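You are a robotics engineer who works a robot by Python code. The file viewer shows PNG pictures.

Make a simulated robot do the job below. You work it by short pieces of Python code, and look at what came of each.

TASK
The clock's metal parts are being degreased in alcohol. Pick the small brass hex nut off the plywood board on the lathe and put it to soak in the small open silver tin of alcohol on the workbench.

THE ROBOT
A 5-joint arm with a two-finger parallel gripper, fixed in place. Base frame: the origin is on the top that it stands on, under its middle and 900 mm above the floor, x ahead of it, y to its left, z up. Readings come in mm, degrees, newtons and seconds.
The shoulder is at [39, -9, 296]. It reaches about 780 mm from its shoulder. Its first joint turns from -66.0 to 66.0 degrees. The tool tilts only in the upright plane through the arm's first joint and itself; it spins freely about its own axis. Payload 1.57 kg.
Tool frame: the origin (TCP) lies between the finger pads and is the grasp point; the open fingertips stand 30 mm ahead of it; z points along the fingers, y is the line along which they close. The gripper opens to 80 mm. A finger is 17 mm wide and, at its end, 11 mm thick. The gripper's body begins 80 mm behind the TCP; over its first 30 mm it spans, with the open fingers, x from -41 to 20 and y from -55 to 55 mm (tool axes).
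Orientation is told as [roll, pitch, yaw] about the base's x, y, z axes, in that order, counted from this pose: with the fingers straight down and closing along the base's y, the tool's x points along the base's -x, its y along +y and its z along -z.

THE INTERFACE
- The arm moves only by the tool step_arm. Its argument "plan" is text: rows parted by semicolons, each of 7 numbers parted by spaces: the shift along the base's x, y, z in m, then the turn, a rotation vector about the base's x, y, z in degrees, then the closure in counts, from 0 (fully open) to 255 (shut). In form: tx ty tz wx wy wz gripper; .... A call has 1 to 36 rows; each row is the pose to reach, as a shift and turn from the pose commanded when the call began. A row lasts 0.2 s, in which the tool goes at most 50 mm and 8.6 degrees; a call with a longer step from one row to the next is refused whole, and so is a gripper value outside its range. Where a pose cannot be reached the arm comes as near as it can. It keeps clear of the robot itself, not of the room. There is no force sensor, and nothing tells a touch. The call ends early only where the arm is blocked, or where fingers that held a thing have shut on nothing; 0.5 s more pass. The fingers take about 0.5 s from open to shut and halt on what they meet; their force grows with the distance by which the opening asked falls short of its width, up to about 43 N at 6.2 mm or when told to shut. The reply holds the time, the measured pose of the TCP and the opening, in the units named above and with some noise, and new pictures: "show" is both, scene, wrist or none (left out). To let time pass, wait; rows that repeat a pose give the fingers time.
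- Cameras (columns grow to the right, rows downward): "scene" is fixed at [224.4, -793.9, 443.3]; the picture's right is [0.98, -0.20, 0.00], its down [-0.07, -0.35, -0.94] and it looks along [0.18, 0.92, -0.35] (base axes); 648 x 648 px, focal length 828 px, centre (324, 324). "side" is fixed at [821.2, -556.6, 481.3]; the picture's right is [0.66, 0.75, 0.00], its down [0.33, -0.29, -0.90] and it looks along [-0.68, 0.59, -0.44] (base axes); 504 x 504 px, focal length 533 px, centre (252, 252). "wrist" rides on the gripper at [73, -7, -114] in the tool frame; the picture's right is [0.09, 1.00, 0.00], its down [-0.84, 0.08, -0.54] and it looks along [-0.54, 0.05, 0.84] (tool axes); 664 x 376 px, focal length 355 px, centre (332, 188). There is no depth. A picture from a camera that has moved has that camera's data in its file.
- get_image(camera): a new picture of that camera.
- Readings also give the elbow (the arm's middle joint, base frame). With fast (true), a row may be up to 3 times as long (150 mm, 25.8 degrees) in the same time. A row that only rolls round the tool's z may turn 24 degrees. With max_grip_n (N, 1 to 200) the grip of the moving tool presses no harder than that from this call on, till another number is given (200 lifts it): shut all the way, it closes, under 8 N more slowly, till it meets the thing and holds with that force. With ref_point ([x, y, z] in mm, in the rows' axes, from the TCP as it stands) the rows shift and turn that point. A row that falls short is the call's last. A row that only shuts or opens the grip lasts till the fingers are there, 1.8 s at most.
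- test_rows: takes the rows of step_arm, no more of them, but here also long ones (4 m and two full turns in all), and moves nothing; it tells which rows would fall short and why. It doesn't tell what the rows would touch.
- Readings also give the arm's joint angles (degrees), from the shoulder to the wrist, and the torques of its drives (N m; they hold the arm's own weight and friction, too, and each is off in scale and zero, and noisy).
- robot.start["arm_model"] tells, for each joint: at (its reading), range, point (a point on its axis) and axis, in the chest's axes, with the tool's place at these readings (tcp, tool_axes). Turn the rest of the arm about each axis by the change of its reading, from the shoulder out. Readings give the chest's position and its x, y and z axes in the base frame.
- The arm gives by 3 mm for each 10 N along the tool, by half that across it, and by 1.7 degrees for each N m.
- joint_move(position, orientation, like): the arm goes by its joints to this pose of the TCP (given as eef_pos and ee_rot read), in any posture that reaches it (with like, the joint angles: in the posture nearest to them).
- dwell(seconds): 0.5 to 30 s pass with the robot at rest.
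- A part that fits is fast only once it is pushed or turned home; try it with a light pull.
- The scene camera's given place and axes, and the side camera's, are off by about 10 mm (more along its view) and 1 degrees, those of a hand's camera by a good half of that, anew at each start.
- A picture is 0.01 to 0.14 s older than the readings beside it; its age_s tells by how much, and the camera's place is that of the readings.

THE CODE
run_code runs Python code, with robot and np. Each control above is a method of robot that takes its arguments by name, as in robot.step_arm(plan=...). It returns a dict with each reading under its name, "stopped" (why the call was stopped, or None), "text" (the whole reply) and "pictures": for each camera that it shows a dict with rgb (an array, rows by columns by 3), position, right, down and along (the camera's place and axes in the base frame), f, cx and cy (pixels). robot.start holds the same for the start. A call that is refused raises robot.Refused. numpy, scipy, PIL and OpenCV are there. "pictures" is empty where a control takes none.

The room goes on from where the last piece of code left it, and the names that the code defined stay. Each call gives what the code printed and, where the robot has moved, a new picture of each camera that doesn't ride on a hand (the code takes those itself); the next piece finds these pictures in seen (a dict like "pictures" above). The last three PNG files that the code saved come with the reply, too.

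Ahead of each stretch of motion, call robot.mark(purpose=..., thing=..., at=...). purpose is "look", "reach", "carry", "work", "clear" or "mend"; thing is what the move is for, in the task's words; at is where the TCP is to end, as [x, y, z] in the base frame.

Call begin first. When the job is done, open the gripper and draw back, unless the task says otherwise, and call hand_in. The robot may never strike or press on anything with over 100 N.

Request:
begin()

```text
The code runs in /workdir/runs/start0.
t: 0.0
eef_pos: [405.7, -95.9, 272.9]
ee_rot: [0.0, 0.0, 0.0]
finger_gap: 79.9
joint angles: [13.2, 12.5, 0.0, 92.3, 0.0, 75.2, -13.2]
joint torques: [-0.23, -6.0, 0.05, -4.15, 0.0, 0.02, 0.0]
elbow: [116.2, -26.9, 540.9]
chest position: [0.1, 0.1, 297.0]
chest axes: [[1.0, -0.0002, 0.0], [0.0002, 1.0, 0.0], [0.0, 0.0, 1.0]]
at 0 s; pictures: scene, side
```

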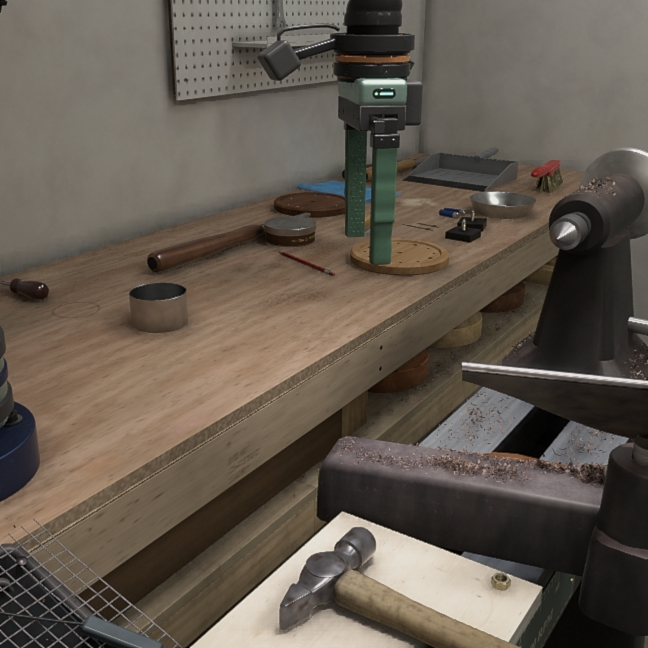

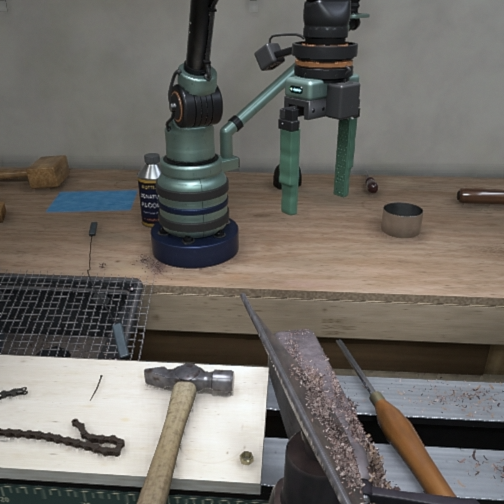

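```python
import json
from PIL import Image
s=robot.start
for k,v in s.items():
    if k!='pictures': print(k,':',v)
for c,p in s['pictures'].items():
    print(c,{k:v for k,v in p.items() if k!='rgb'})
w=robot.get_image(camera='wrist')
print(w.keys())
pw=w['pictures']['wrist']
print({k:v for k,v in pw.items() if k!='rgb'})
Image.fromarray(pw['rgb']).resize((1328,752),Image.LANCZOS).save('w.png')
Image.fromarray(s['pictures']['scene']['rgb']).resize((1296,1296),Image.LANCZOS).save('sc.png')
Image.fromarray(s['pictures']['side']['rgb']).resize((1260,1260),Image.LANCZOS).save('si.png')
```

```text
stopped : None
text : t: 0.0
eef_pos: [405.7, -95.9, 272.9]
ee_rot: [0.0, 0.0, 0.0]
finger_gap: 79.9
joint angles: [13.2, 12.5, 0.0, 92.3, 0.0, 75.2, -13.2]
joint torques: [-0.23, -6.0, 0.05, -4.15, 0.0, 0.02, 0.0]
elbow: [116.2, -26.9, 540.9]
chest position: [0.1, 0.1, 297.0]
chest axes: [[1.0, -0.0002, 0.0], [0.0002, 1.0, 0.0], [0.0, 0.0, 1.0]]
t : 0.0
eef_pos : [405.7, -95.9, 272.9]
ee_rot : [0.0, 0.0, 0.0]
finger_gap : 79.9
joint angles : [13.2, 12.5, 0.0, 92.3, 0.0, 75.2, -13.2]
joint torques : [-0.23, -6.0, 0.05, -4.15, 0.0, 0.02, 0.0]
elbow : [116.2, -26.9, 540.9]
chest position : [0.1, 0.1, 297.0]
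chest axes : [[1.0, -0.0002, 0.0], [0.0002, 1.0, 0.0], [0.0, 0.0, 1.0]]
arm_model : {'at': [13.18, 12.51, 0.0, 92.31, 0.0, 75.17, -13.16], 'range': [[-64.0, 64.0], [-84.0, 118.0], [0.0, 0.0], [2.0, 147.0], [0.0, 0.0], [-107.0, 124.0], [-172.0, 172.0]], 'point': [[0.0, 0.0, -106.0], [38.9, -9.1, 0.0], [55.2, -12.9, 75.5], [116.0, -27.1, 246.3], [213.0, -49.9, 244.6], [406.5, -95.2, 192.0], [406.5, -95.2, 132.0]], 'axis': [[0.0, 0.0, -1.0], [0.2279, 0.9737, 0.0], [0.0, 0.0, 0.0], [0.2279, 0.9737, 0.0], [0.0, 0.0, 0.0], [0.2279, 0.9737, 0.0], [0.0001, 0.0, -1.0]], 'slides': [False, False, False, False, False, False, False], 'tcp': [406.6, -95.2, -23.0], 'tool_axes': [[-1.0, 0.0002, -0.0001], [0.0002, 1.0, 0.0], [0.0001, 0.0, -1.0]]}
scene {'position': array([ 224.4, -793.9,  443.3]), 'right': array([ 0.9807, -0.1954,  0.    ]), 'down': array([-0.069 , -0.3464, -0.9355]), 'along': array([ 0.1828,  0.9175, -0.3532]), 'f': 827.5, 'cx': 324.0, 'cy': 324.0, 'age_s': 0.044}
wrist {'position': array([ 334.6, -102.9,  387. ]), 'right': array([-9.150e-02,  9.958e-01,  3.000e-04]), 'down': array([0.8361, 0.0766, 0.5432]), 'along': array([ 0.541 ,  0.05  , -0.8395]), 'f': 354.7, 'cx': 332.0, 'cy': 188.0, 'age_s': 0.02}
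side {'position': array([ 821.2, -556.6,  481.3]), 'right': array([0.6576, 0.7533, 0.    ]), 'down': array([ 0.3339, -0.2915, -0.8964]), 'along': array([-0.6753,  0.5895, -0.4432]), 'f': 533.2, 'cx': 252.0, 'cy': 252.0, 'age_s': 0.029}
dict_keys(['stopped', 'text', 'taken', 'pictures'])
{'position': array([ 334.6, -102.9,  387. ]), 'right': array([-9.150e-02,  9.958e-01,  3.000e-04]), 'down': array([0.8361, 0.0766, 0.5432]), 'along': array([ 0.541 ,  0.05  , -0.8395]), 'f': 354.7, 'cx': 332.0, 'cy': 188.0, 'age_s': 0.02}
at 0 s; pictures: w.png, sc.png, si.png
```

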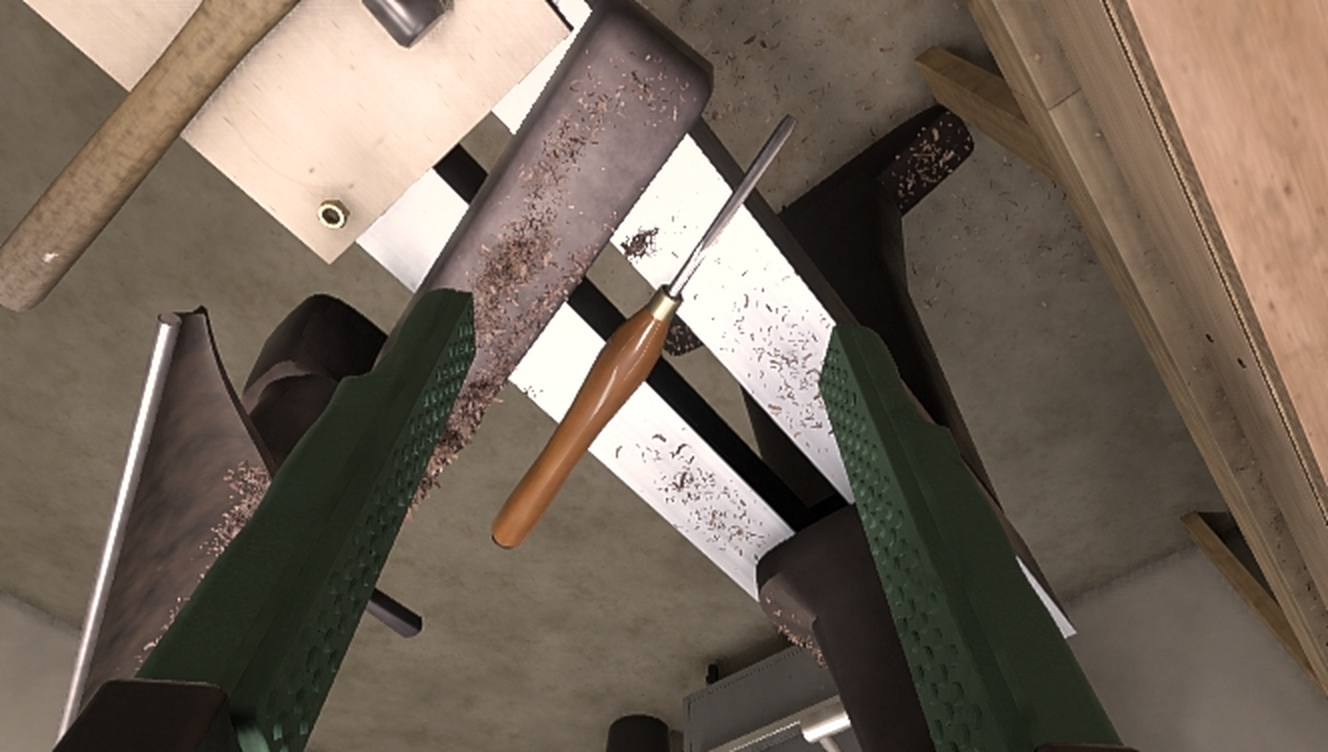

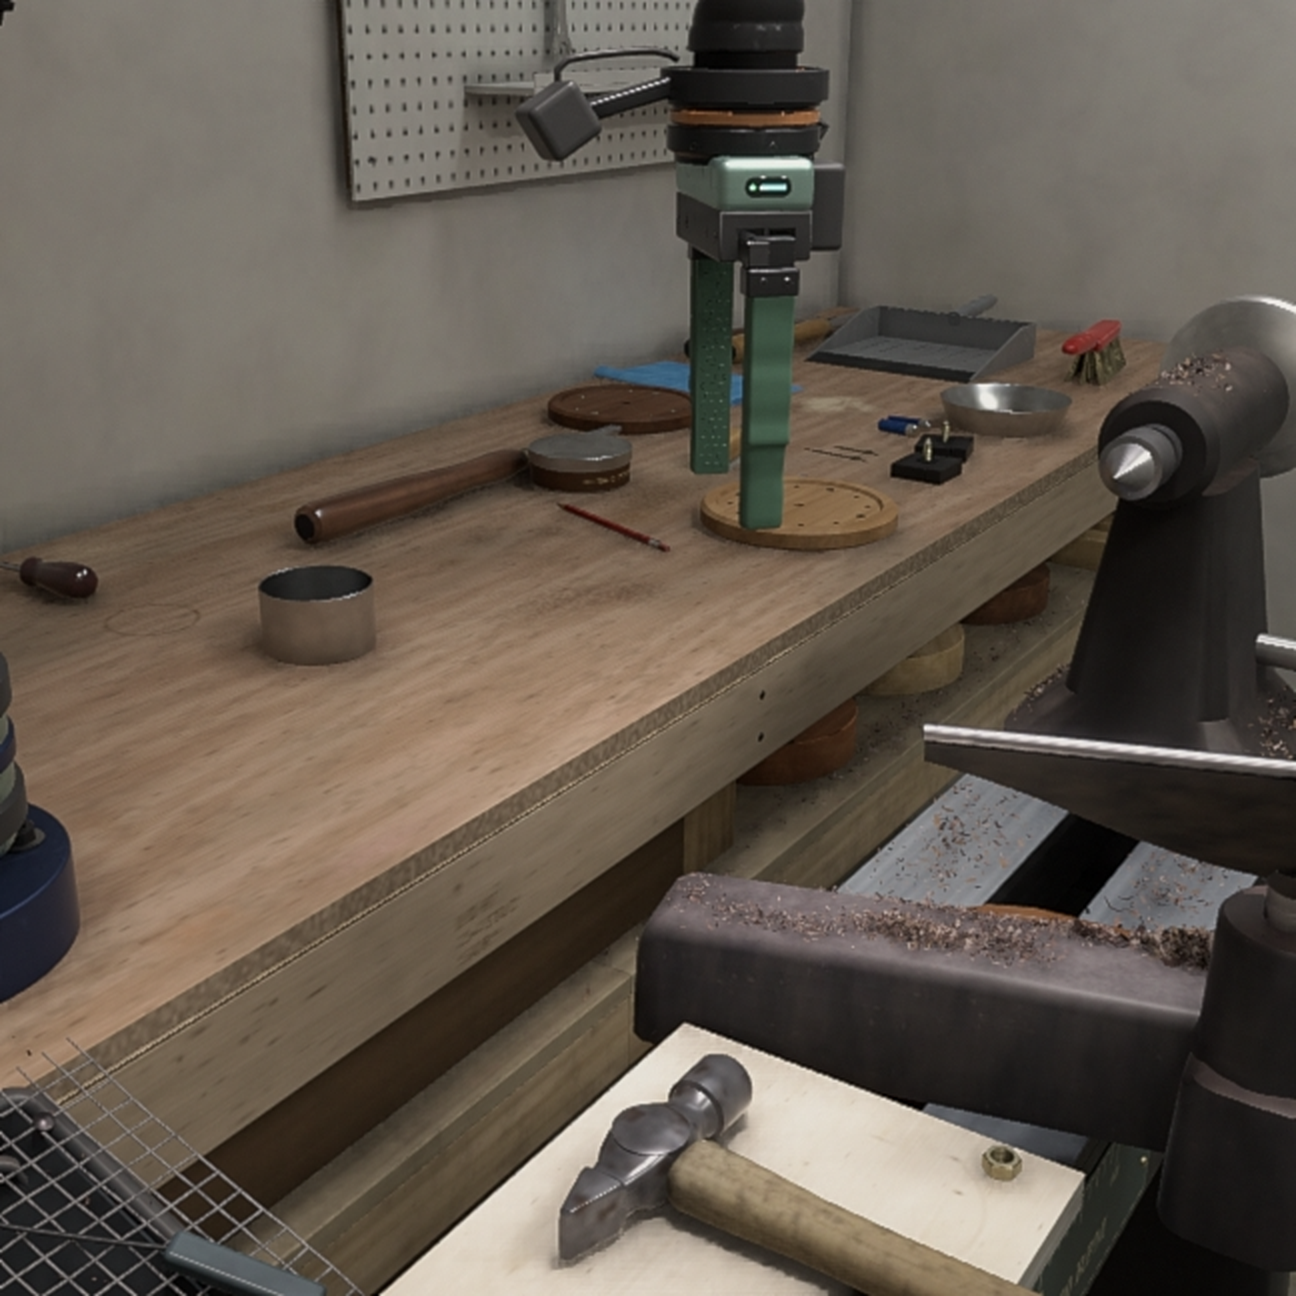

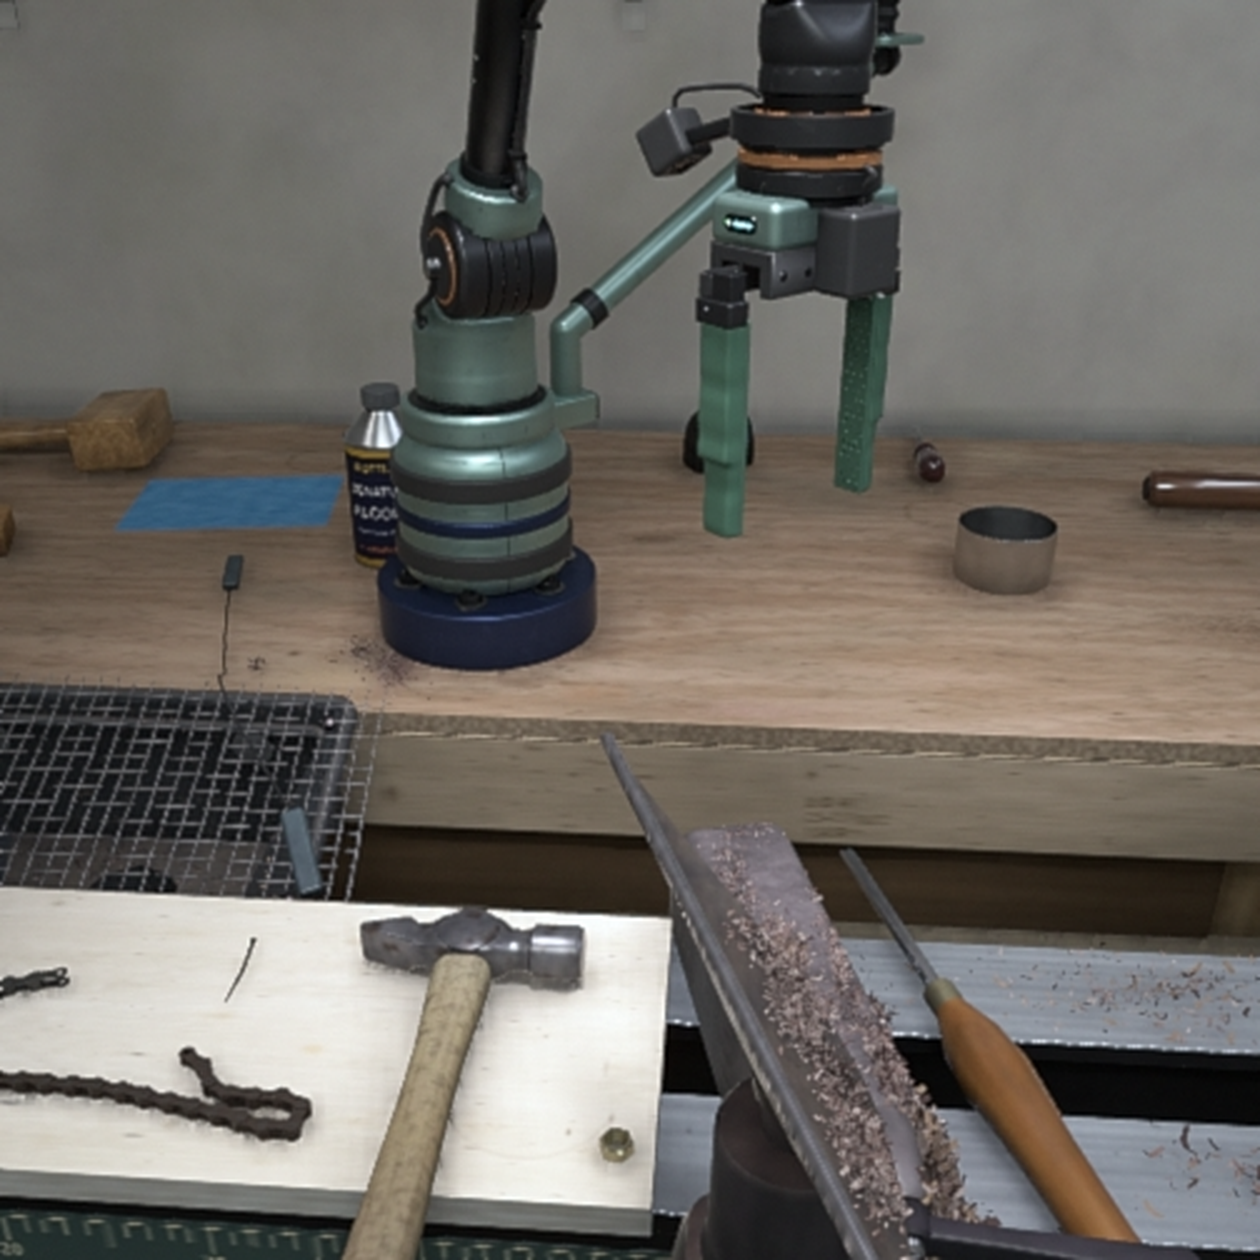

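```python
import cv2
def grab(cam,n=6):
    ims=[]
    for i in range(n):
        p=robot.get_image(camera=cam)['pictures'][cam]; ims.append(p['rgb'].astype(float))
    p=dict(p); p['rgb']=np.clip(np.mean(ims,0),0,255).astype(np.uint8); return p
P0={c:grab(c) for c in ['scene','side','wrist']}
def ray(p,u,v):
    d=p['along']+p['right']*(u-p['cx'])/p['f']+p['down']*(v-p['cy'])/p['f']
    return np.array(p['position'],float),d/np.linalg.norm(d)
def tri(obs):
    A=np.zeros((3,3));b=np.zeros(3);rs=[]
    for p,u,v in obs:
        o,d=ray(p,u,v);M=np.eye(3)-np.outer(d,d);A+=M;b+=M@o;rs.append((o,M))
    x=np.linalg.solve(A,b)
    return x.round(1),[round(float(np.linalg.norm(M@(x-o))),1) for o,M in rs]
def onz(p,u,v,z):
    o,d=ray(p,u,v);return o+d*(z-o[2])/d[2]
def proj(p,X):
    d=np.array(X,float)-p['position'];z=d@p['along']
    return np.array([p['cx']+p['f']*(d@p['right'])/z,p['cy']+p['f']*(d@p['down'])/z]).T
def crop(p,u0,v0,u1,v1,k,step=10):
    im=cv2.resize(p['rgb'][v0:v1,u0:u1],None,fx=k,fy=k,interpolation=cv2.INTER_CUBIC).copy()
    for u in range(-(-u0//step)*step,u1,step):
        x=int((u-u0)*k);cv2.line(im,(x,0),(x,8),(255,255,0),1);cv2.putText(im,str(u),(x+2,18),0,0.35,(255,0,0),1)
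    for v in range(-(-v0//step)*step,v1,step):
        y=int((v-v0)*k);cv2.line(im,(0,y),(8,y),(255,255,0),1);cv2.putText(im,str(v),(10,y+4),0,0.35,(255,0,0),1)
    return im
sc,si,wr=P0['scene'],P0['side'],P0['wrist']
Image.fromarray(np.hstack([crop(sc,480,560,520,600,12),crop(si,227,438,267,478,12),crop(wr,146,87,186,127,12)])).save('nut.png')
Image.fromarray(np.hstack([crop(sc,118,268,198,348,9),crop(si,362,180,442,260,9)])).save('tin.png')
print('nut',tri([(sc,501,581),(si,247,458),(wr,166.5,107)]))
print('corner',tri([(sc,542,587),(si,261,484),(wr,165,132.5)]))
print('corner2',tri([(sc,342,511.5),(si,268.5,367.5),(wr,285,15.5)]))
print('tin top',tri([(sc,158,291.5),(si,403,209)]))
print('rest tip',tri([(sc,463,366),(si,242,294),(wr,84,159)]))
print('finger -y',tri([(sc,380.5,263),(si,289.5,213)]), proj(sc,[405.7,-95.9-45.5,243]),proj(si,[405.7,-95.9-45.5,243]))
print('finger +y',tri([(sc,355,236),(si,341,195)]), proj(sc,[405.7,-95.9+45.5,243]),proj(si,[405.7,-95.9+45.5,243]))
```

```text
nut (array([ 484.6, -271.4,    4.6]), [7.1, 2.5, 5.8])
corner (array([ 5.180e+02, -2.799e+02, -1.000e-01]), [7.6, 3.1, 6.1])
corner2 (array([ 379.6, -142.2,    1. ]), [7.9, 2.0, 6.6])
tin top (array([210.7, 421. ,  44.8]), [2.2, 2.2])
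rest tip (array([ 447.2, -244.4,  191.5]), [5.2, 0.6, 5.2])
finger -y (array([ 405.3, -134.1,  241.3]), [0.3, 0.3]) [383.24826425 263.747461  ] [285.41138876 212.9970524 ]
finger +y (array([405.1, -40. , 241.1]), [0.2, 0.2]) [358.23595846 236.96267417] [336.18314908 195.39331325]
at 0 s; pictures: nut.png, tin.png
```

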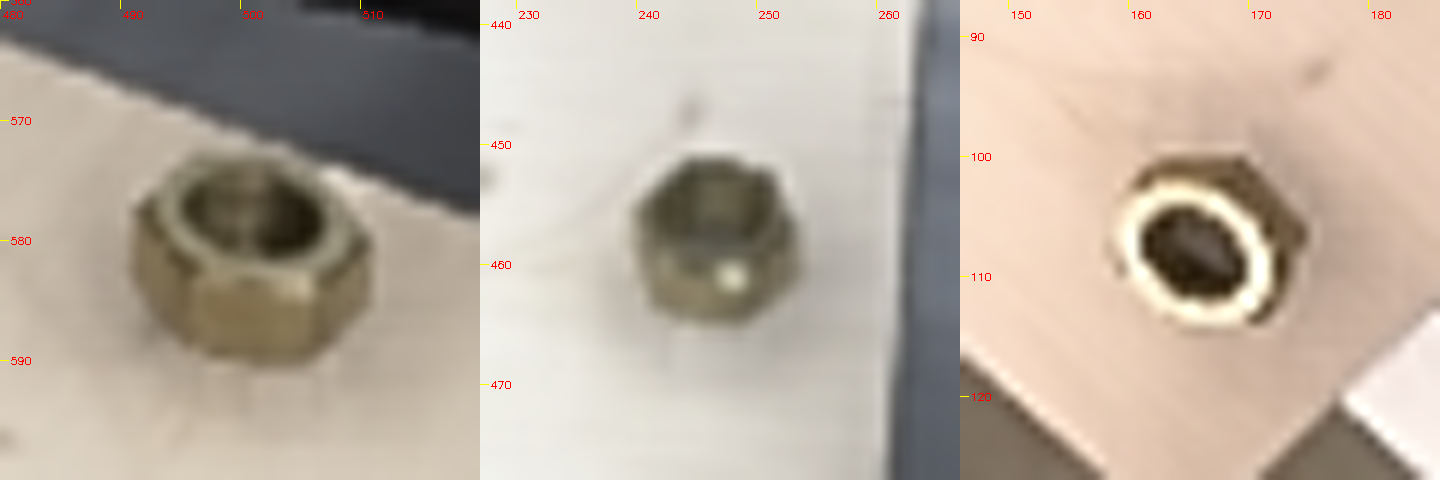

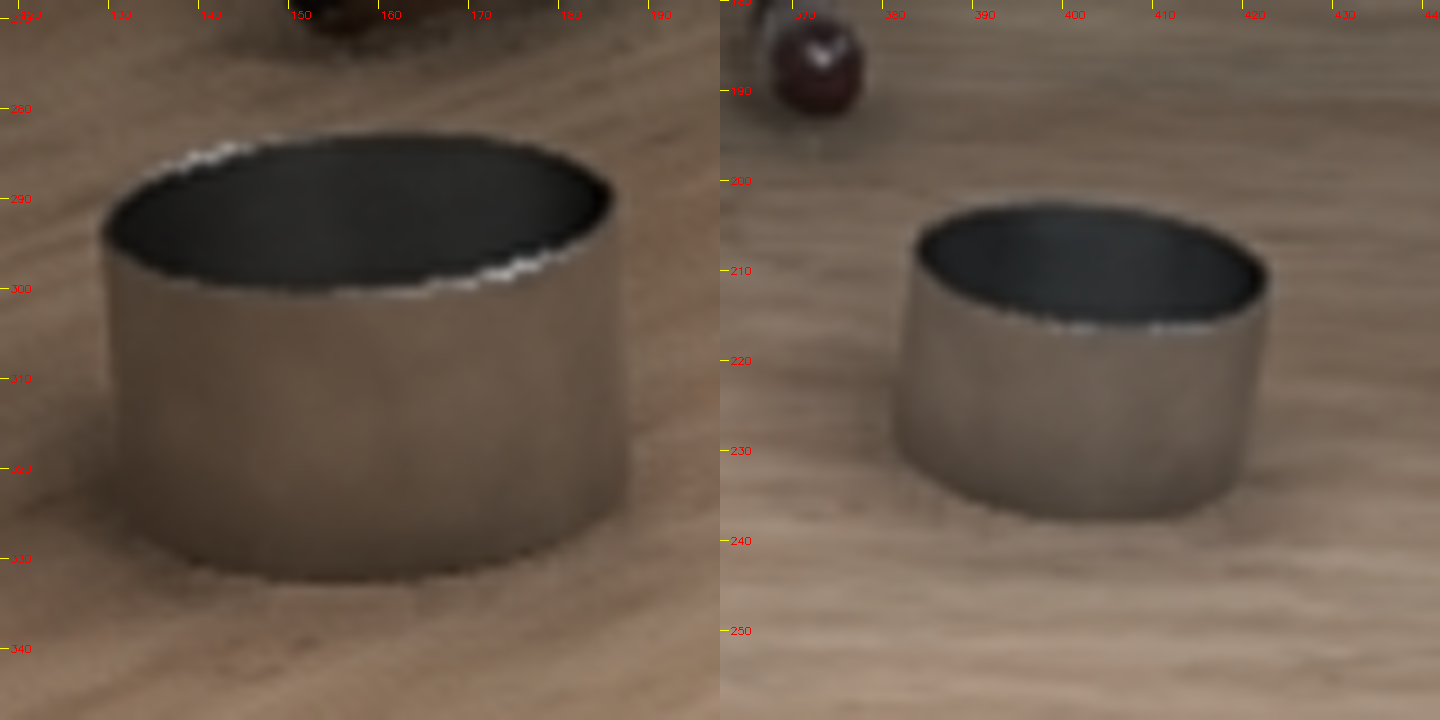

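```python
for z in (185,191,197):
    print(z,onz(wr,84,159,z).round(),onz(wr,35,365,z).round(),'|',onz(sc,463,366,z).round(),onz(sc,648,385,z).round(),'|',onz(si,242,294,z).round(),onz(si,345,504,z).round())
Image.fromarray(crop(sc,300,330,648,648,4,20)).save('a.png')
Image.fromarray(crop(si,120,280,420,504,5,20)).save('b.png')
Image.fromarray(crop(wr,0,0,420,376,3,20)).save('c.png')
```

```text
185 [ 457. -252.  185.] [ 702. -368.  185.] | [ 446. -235.  185.] [ 568. -295.  185.] | [ 440. -238.  185.] [ 684. -357.  185.]
191 [ 454. -248.  191.] [ 691. -360.  191.] | [ 441. -248.  191.] [ 560. -307.  191.] | [ 448. -244.  191.] [ 686. -361.  191.]
197 [ 450. -243.  197.] [ 680. -352.  197.] | [ 436. -261.  197.] [ 552. -318.  197.] | [ 455. -251.  197.] [ 689. -365.  197.]
at 0 s; pictures: a.png, b.png, c.png
```

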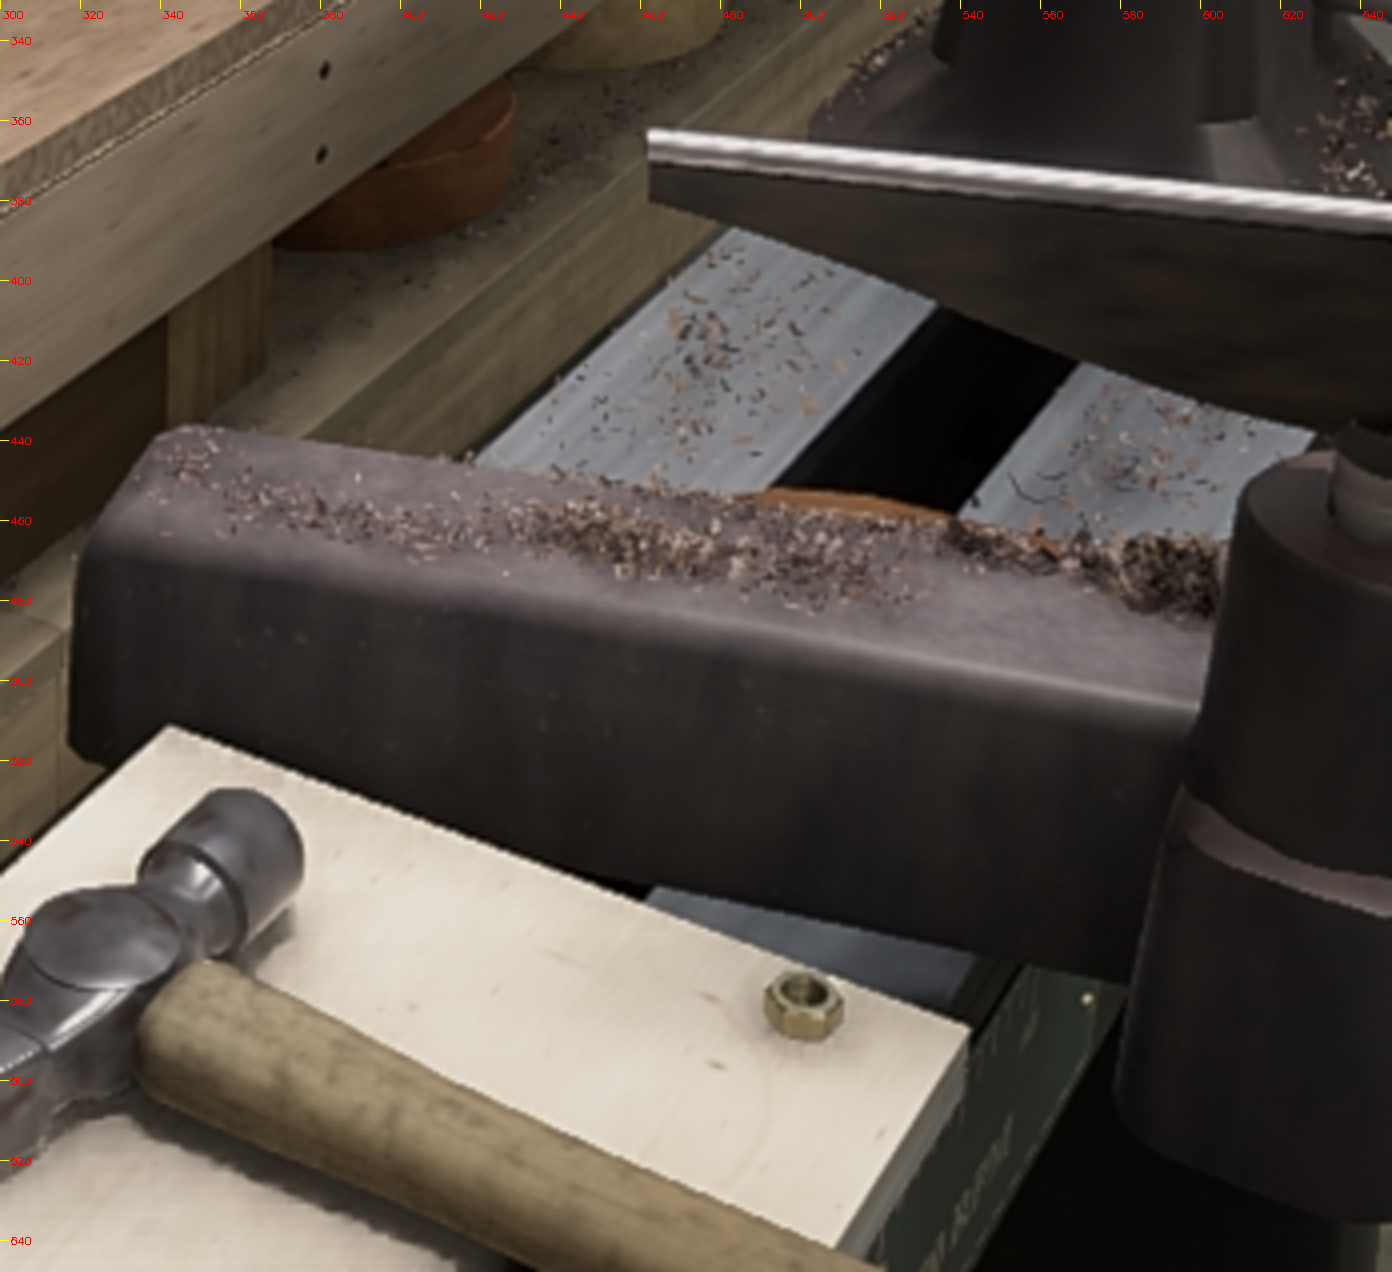

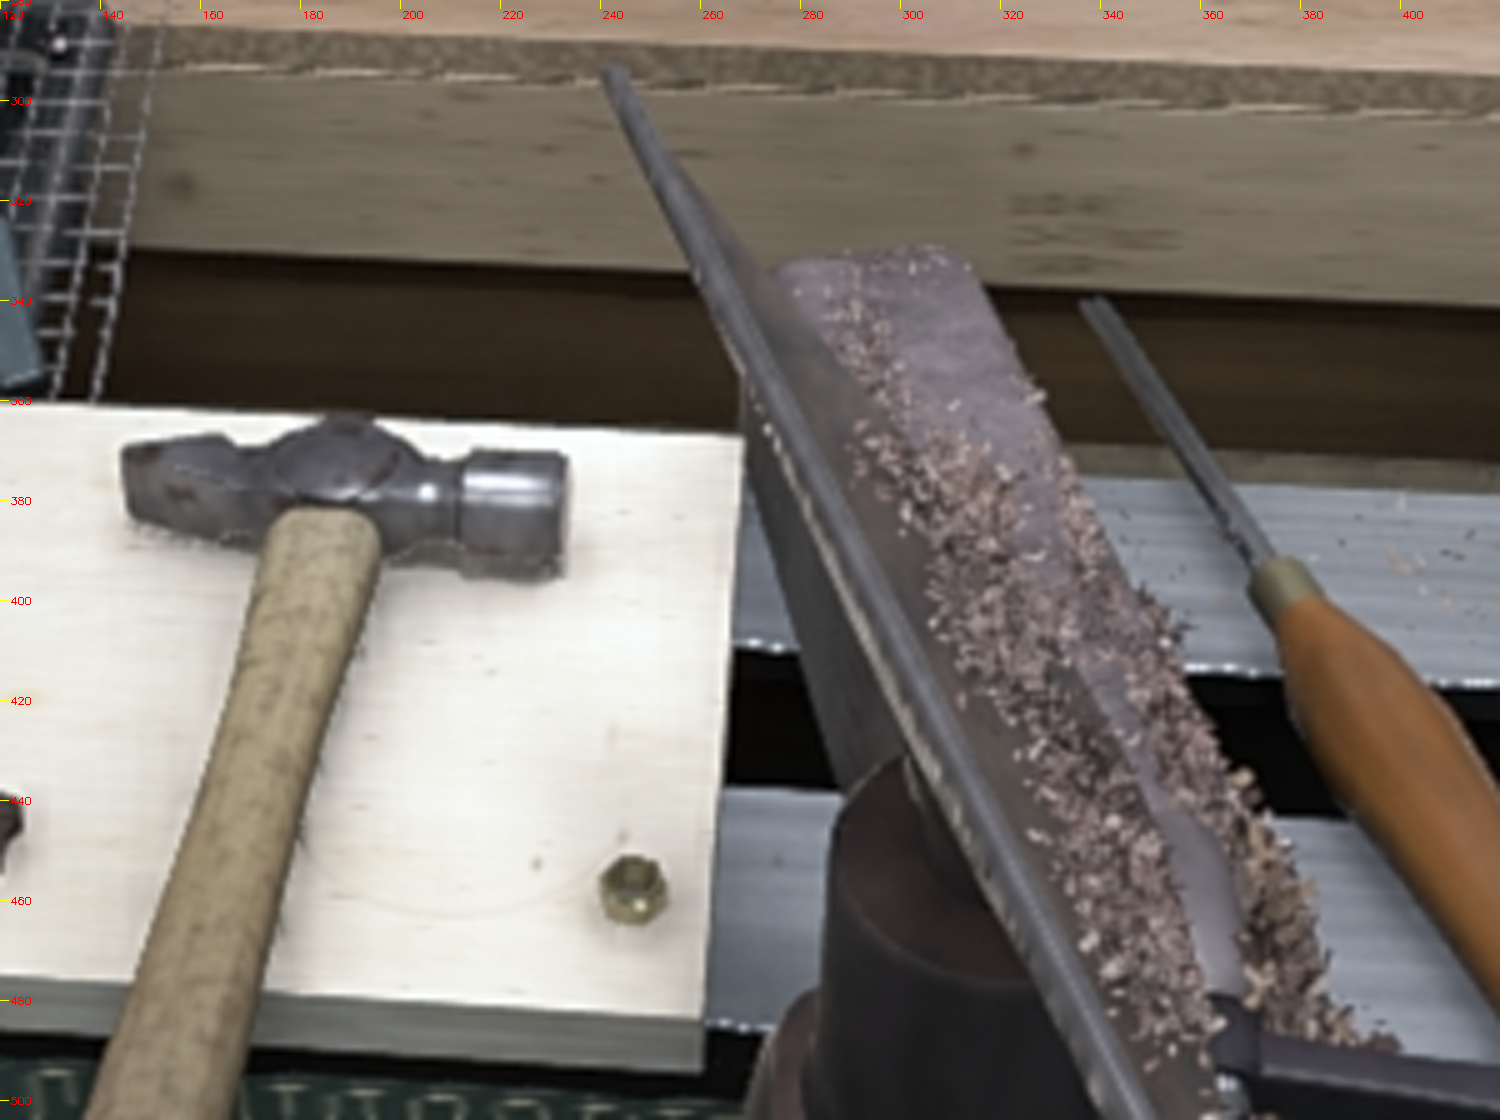

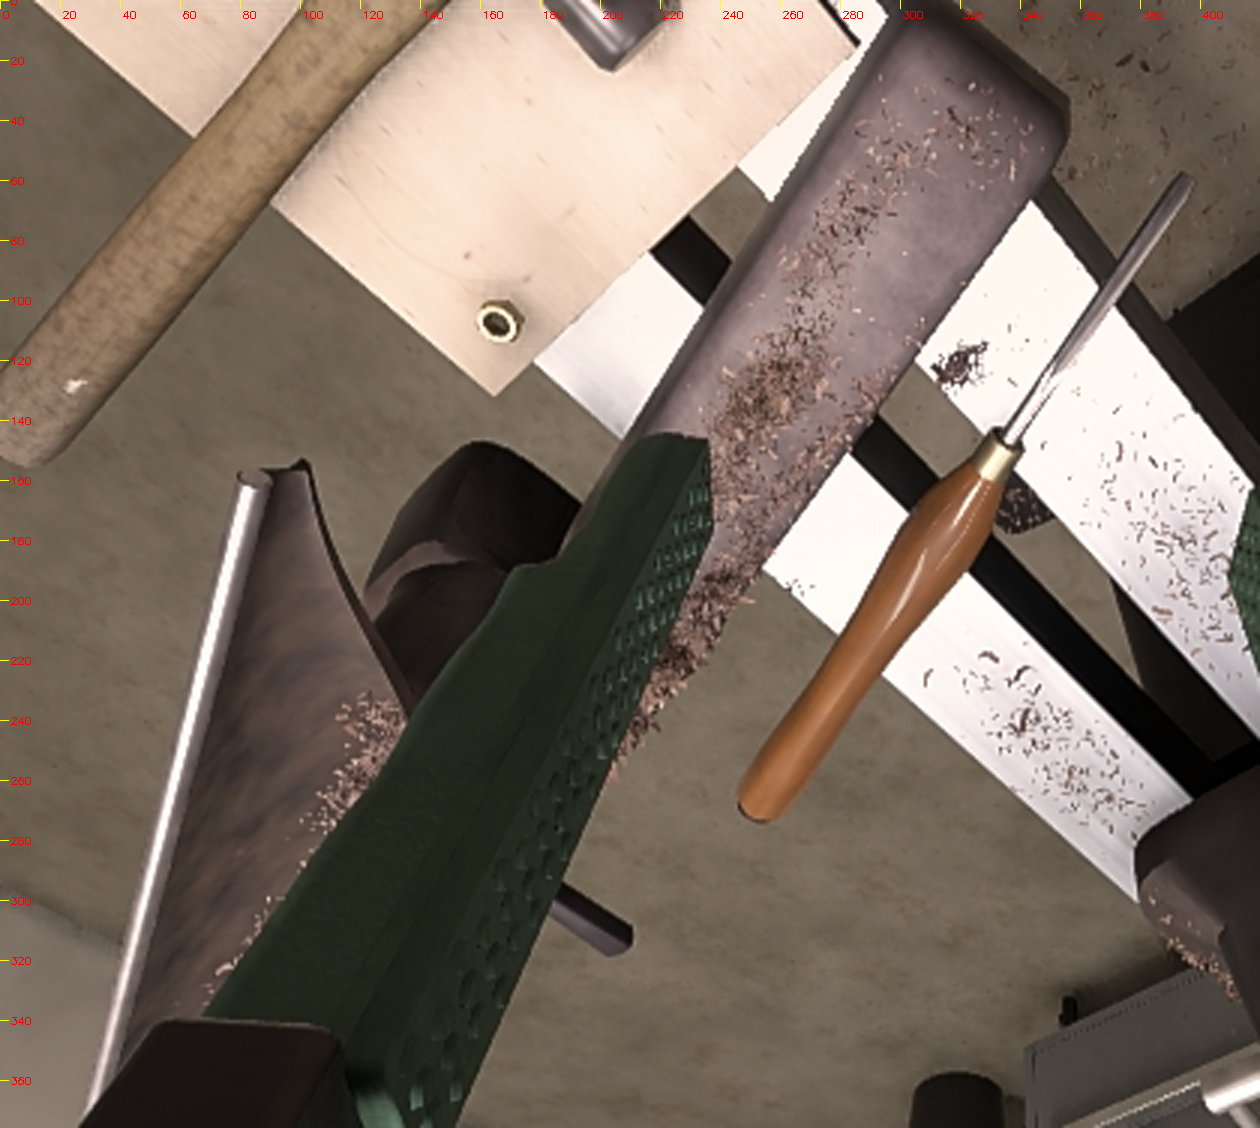

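```python
Image.fromarray(np.hstack([crop(sc,335,200,405,275,9),crop(si,275,150,355,225,9)])).save('a.png')
Image.fromarray(np.hstack([crop(wr,180,130,260,220,8),crop(wr,390,140,470,230,8)])).save('b.png')
Image.fromarray(np.hstack([crop(si,140,190,250,280,7),crop(sc,0,390,60,516,5)])).save('c.png')
def ony(p,u,v,y):
    o,d=ray(p,u,v);return o+d*(y-o[1])/d[1]
T0=np.array(s['eef_pos'])
for n,(u,v) in dict(camL=(258,56),camB=(278,80),camR=(300,64),camT=(282,40),ringL=(333,42),ringR=(415,42),ring2R=(411,70),wristL=(345,15),wristR=(402,15),boxR=(422,85),boxRb=(421,123),cable=(279,32)).items():
    print(n,(ony(sc,u+3,v+1,-100)-T0).round())
print('hammer face top',tri([(sc,359,529),(si,230,371),(wr,204,15)]))
print('hammer eye top',onz(sc,326,565,30).round(),onz(si,188,372,30).round())
print('handle',[onz(si,u,v,20).round() for u,v in [(185,385),(170,440),(152,500)]])
print('banjo near top edge',[onz(sc,u,v,45).round() for u,v in [(322,465),(598,507)]],[onz(wr,u,v,45).round() for u,v in [(302,8),(215,143)]])
print('post',tri([(sc,640,462),(si,312,452)]))
```

```text
camL [-95.  -4. 136.]
camB [-79.  -4. 117.]
camR [-60.  -4. 130.]
camT [-75.  -4. 148.]
ringL [-33.  -4. 147.]
ringR [ 36.  -4. 146.]
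ring2R [ 34.  -4. 124.]
wristL [-23.  -4. 167.]
wristR [ 24.  -4. 167.]
boxR [ 44.  -4. 112.]
boxRb [44. -4. 80.]
cable [-77.  -4. 154.]
hammer face top (array([ 380.1, -212. ,   30.7]), [9.2, 1.6, 8.4])
hammer eye top [ 333. -255.   30.] [ 346. -253.   30.]
handle [array([ 354., -265.,   20.]), array([ 421., -331.,   20.]), array([ 476., -389.,   20.])]
banjo near top edge [array([ 355., -126.,   45.]), array([ 574., -242.,   45.])] [array([ 373., -125.,   45.]), array([ 510., -211.,   45.])]
post (array([ 587. , -277.4,  103.3]), [4.5, 4.5])
at 0 s; pictures: a.png, b.png, c.png
```

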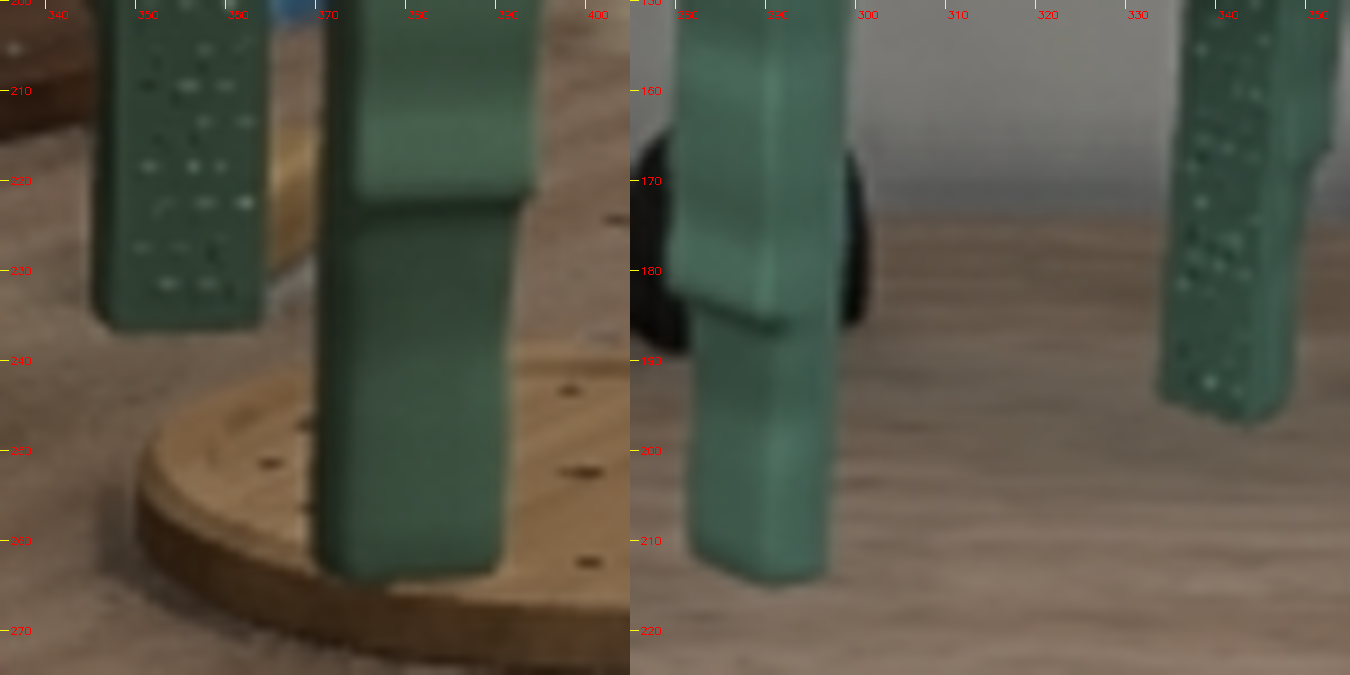

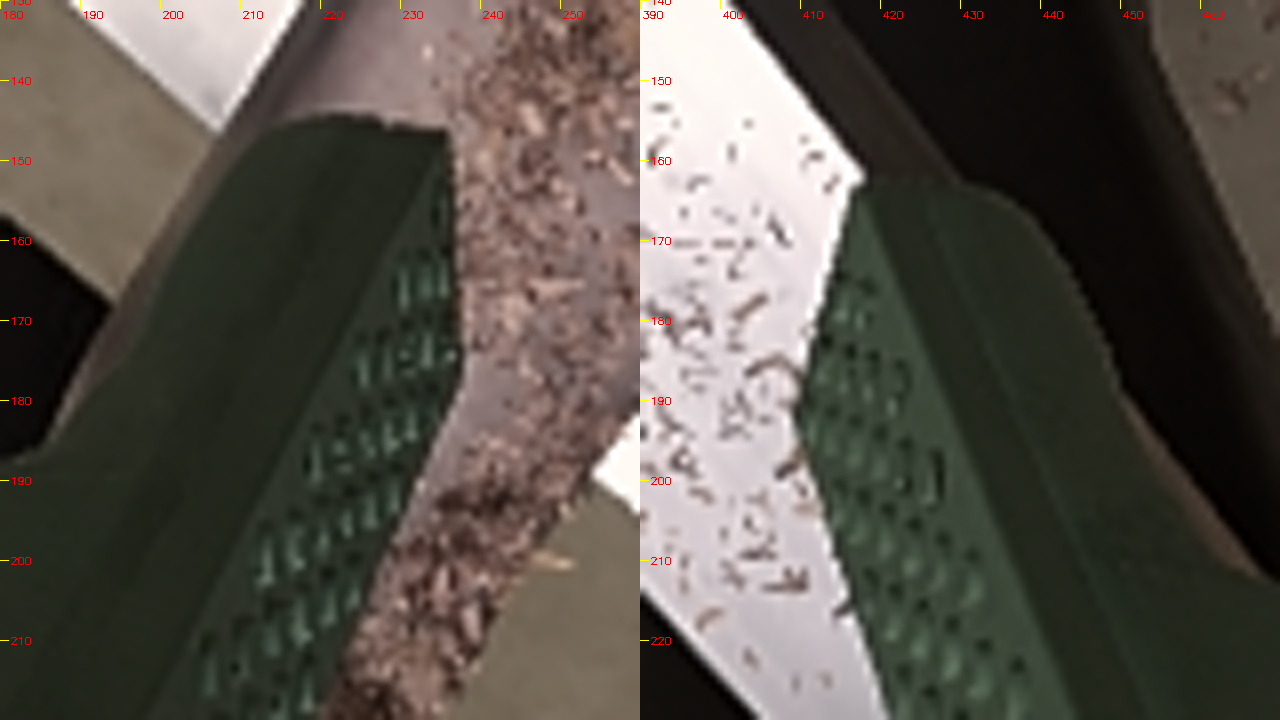

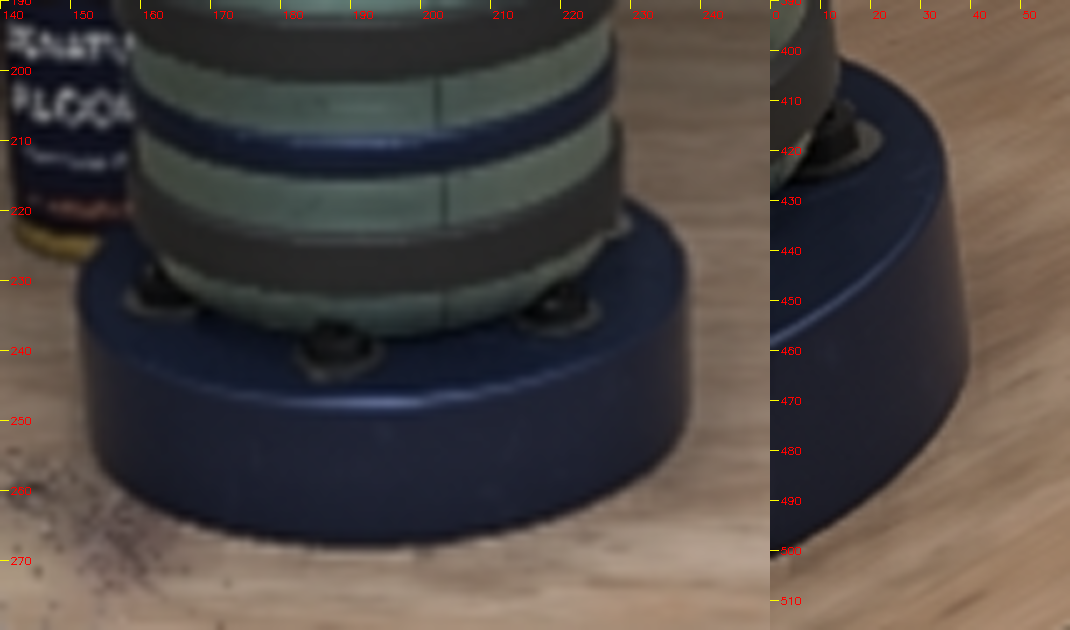

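```python
from scipy.optimize import least_squares
from scipy.spatial.transform import Rotation as Rot
R0=np.diag([-1.,1,-1])
def toolR(rot): return Rot.from_euler('xyz',rot,degrees=True).as_matrix()@R0
def corr(p,d):
    M=np.array([p['right'],p['down'],p['along']]).T
    M2=M@Rot.from_rotvec(np.radians(d[3:6])).as_matrix()
    q=dict(p);q['position']=p['position']+M@d[:3];q['right'],q['down'],q['along']=M2.T;return q
views={'sc':(sc,0),'si':(si,1),'w0':(wr,2)}
tp=lambda v,T=T0,rot=(0,0,0):np.array(T)+toolR(rot)@np.array(v,float)
known=[('w0',tp([8.5,-40,30]),236,146,1.5),('w0',tp([-8.5,-40,30]),238,177.5,1.5),('w0',tp([8.5,40,30]),417.5,162,1.5),('w0',tp([-8.5,40,30]),409.3,192,1.5),
 ('sc',tp([8.5,40,30]),346.7,237,1.2),('sc',tp([-8.5,40,30]),364.3,236.7,1.2),('sc',tp([8.5,-40,30]),369.5,262,1.5),
 ('si',tp([8.5,40,30]),333.7,194.5,1.2),('si',tp([-8.5,40,30]),344,197.3,1.2),('si',tp([-8.5,-40,30]),296.8,213.3,1.5)]
pts={'nut':{'sc':(501,577.7),'si':(246.5,455.5),'w0':(165.5,108)},
 'c1':{'sc':(542.5,586.7),'si':(260.7,483.5),'w0':(164.7,132)},
 'c2':{'sc':(342.3,511.2),'si':(268.5,367.3),'w0':(285,15.3)},
 'rest':{'sc':(462,366.3),'si':(242.5,295),'w0':(84.5,159.5)},
 's1':{'sc':(479,596),'si':(227.3,452.5),'w0':(155.7,85)},
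 's2':{'sc':(477,579),'si':(244.6,447),'w0':(175.7,93)},
 'chis':{'si':(338.5,340),'w0':(396,58)},
 'scr1':{'sc':(380.8,347.3),'w0':(620,181.5)},'scr2':{'sc':(380.3,368.3),'w0':(605.5,168.5)}}
circ={'base':{'si':[(153,254),(160,261),(175,266.3),(192,268),(210,266),(225,260.5),(236,253)],'sc':[(39.7,462),(35,476),(20,491),(0,502)]},
 'top':{'sc':[(129.2,294),(140,285.3),(160,282.3),(175,283.7),(186.3,290),(175,298),(155,300.6),(138,299)],'si':[(383.5,207.5),(398,202.3),(412,203.8),(423,210.5),(407,216.5),(392,214.5)]},
 'bot':{'sc':[(131,323),(140,330),(155,332.6),(172,330.6),(187.5,322)],'si':[(381.3,227),(390,234.7),(405,237.8),(415,236),(419.7,232)]}}
def circres(p,c,R,uv):
    out=[]
    for u,v in uv:
        g=lambda u,v:np.linalg.norm(onz(p,u,v,c[2])[:2]-c[:2])-R
        g0=g(u,v);out.append(g0/np.hypot((g(u+.01,v)-g0)*100,(g(u,v+.01)-g0)*100))
    return out
def BA(verbose=True):
    names=list(pts)
    x0=np.r_[np.zeros(18),90,210,421,50,43,np.concatenate([tri([(views[k][0],*uv) for k,uv in pts[n].items()])[0] for n in names])]
    def res(x,det=False):
        V={k:corr(p,x[6*i:6*i+6]) for k,(p,i) in views.items()}
        r=list(x[:18]/np.array([6,6,10,.6,.6,.6]*2+[3.5,3.5,5,.35,.35,.35]));D={}
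        for j,(k,X,u,v,sg) in enumerate(known):
            e=proj(V[k],X)-[u,v];r+=list(e/sg);D['k%d%s'%(j,k)]=e.round(1)
        X=dict(zip(names,x[23:].reshape(-1,3)))
        for n in names:
            for k,uv in pts[n].items():
                e=proj(V[k],X[n])-uv;r+=list(e/.7);D[n+k]=e.round(1)
        for n in ('c2','s1','s2'): r.append((X[n][2]-X['c1'][2])/.3)
        for n,(c,R) in dict(base=(np.zeros(3),x[18]),top=(x[19:22],x[22]),bot=(np.r_[x[19:21],0],x[22])).items():
            for k,uv in circ[n].items():
                e=np.array(circres(V[k],c,R,uv));r+=list(e/.8);D[n+k]=e.round(1)
        return (V,X,D) if det else np.array(r)
    o=least_squares(res,x0,loss='soft_l1',f_scale=2);V,X,D=res(o.x,True)
    sd=np.sqrt(np.diag(np.linalg.inv(o.jac.T@o.jac)))
    print('cost',o.cost,'\ncams',o.x[:18].reshape(3,6).round(2),'\nbaseR,tin',o.x[18:23].round(1),sd[18:23].round(1))
    for n,e in zip(names,sd[23:].reshape(-1,3)): print(n,X[n].round(1),e.round(1))
    if verbose: print({k:list(map(float,v)) for k,v in D.items()})
    return o.x,V,X
xb,V,X=BA()
print('tin az',np.degrees(np.arctan2(xb[20],xb[19])))
```

```text
cost 14.453573691934512 
cams [[-6.59 -5.49 -1.84 -0.54  0.75 -0.15]
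 [-1.67 -3.    8.88 -0.34 -0.2  -0.24]
 [ 2.75 -9.98 -1.93  0.    0.11 -0.26]] 
baseR,tin [ 86.7 219.1 393.2  48.6  41.5] [1.3 1.9 3.7 0.8 0.5]
nut [ 481.2 -271.5    5.2] [1.  1.3 1.5]
c1 [ 514.8 -280.5   -2. ] [1.  1.4 1.4]
c2 [ 376.2 -142.3   -1.9] [0.9 1.1 1.3]
rest [ 444.2 -244.3  188.4] [0.7 1.  0.9]
s1 [ 458.5 -281.2   -1.9] [1.  1.3 1.4]
s2 [ 465.1 -260.7   -1.9] [1.  1.2 1.4]
chis [404.1 -27.4   5.8] [1.  1.3 1.6]
scr1 [546.4 325.1 -39. ] [3.1 6.4 4.1]
scr2 [547.2 329.5 -76.4] [3.1 6.4 4.3]
{'k0w0': [0.8, -0.7], 'k1w0': [0.6, 0.9], 'k2w0': [-0.8, -1.1], 'k3w0': [-0.6, 0.3], 'k4sc': [0.5, 0.2], 'k5sc': [0.3, -0.4], 'k6sc': [-0.6, -0.5], 'k7si': [-0.9, -1.1], 'k8si': [-0.9, -0.2], 'k9si': [1.0, -0.3], 'nutsc': [-0.1, -0.0], 'nutsi': [0.1, 0.1], 'nutw0': [-0.1, 0.0], 'c1sc': [-0.1, -0.2], 'c1si': [-0.3, -0.2], 'c1w0': [-0.2, 0.6], 'c2sc': [0.0, 0.5], 'c2si': [-0.2, 0.0], 'c2w0': [0.4, 0.1], 'restsc': [-0.1, 0.0], 'restsi': [0.6, 0.1], 'restw0': [-0.2, -0.1], 's1sc': [-0.1, -0.0], 's1si': [0.1, 0.1], 's1w0': [-0.1, -0.1], 's2sc': [0.2, -0.0], 's2si': [0.2, -0.0], 's2w0': [-0.0, -0.3], 'chissi': [-0.6, 0.1], 'chisw0': [0.3, 0.3], 'scr1sc': [0.5, -0.2], 'scr1w0': [0.1, -0.5], 'scr2sc': [-0.0, 0.0], 'scr2w0': [-0.0, 0.0], 'basesi': [0.0, -0.1, -0.1, 0.2, -0.0, -0.7, -0.0], 'basesc': [-0.4, 0.5, 0.6, -0.3], 'topsc': [-0.2, 0.1, 0.2, -0.1, 0.3, 0.2, -0.1, -0.3], 'topsi': [-0.0, -0.3, -0.1, -0.2, -0.0, 0.5], 'botsc': [0.6, -0.5, 0.3, 0.2, 0.0], 'botsi': [-0.1, -0.5, 0.1, -0.4, -0.3]}
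tin az 60.875402048720325
at 0 s; pictures: none, as the robot has not moved
```

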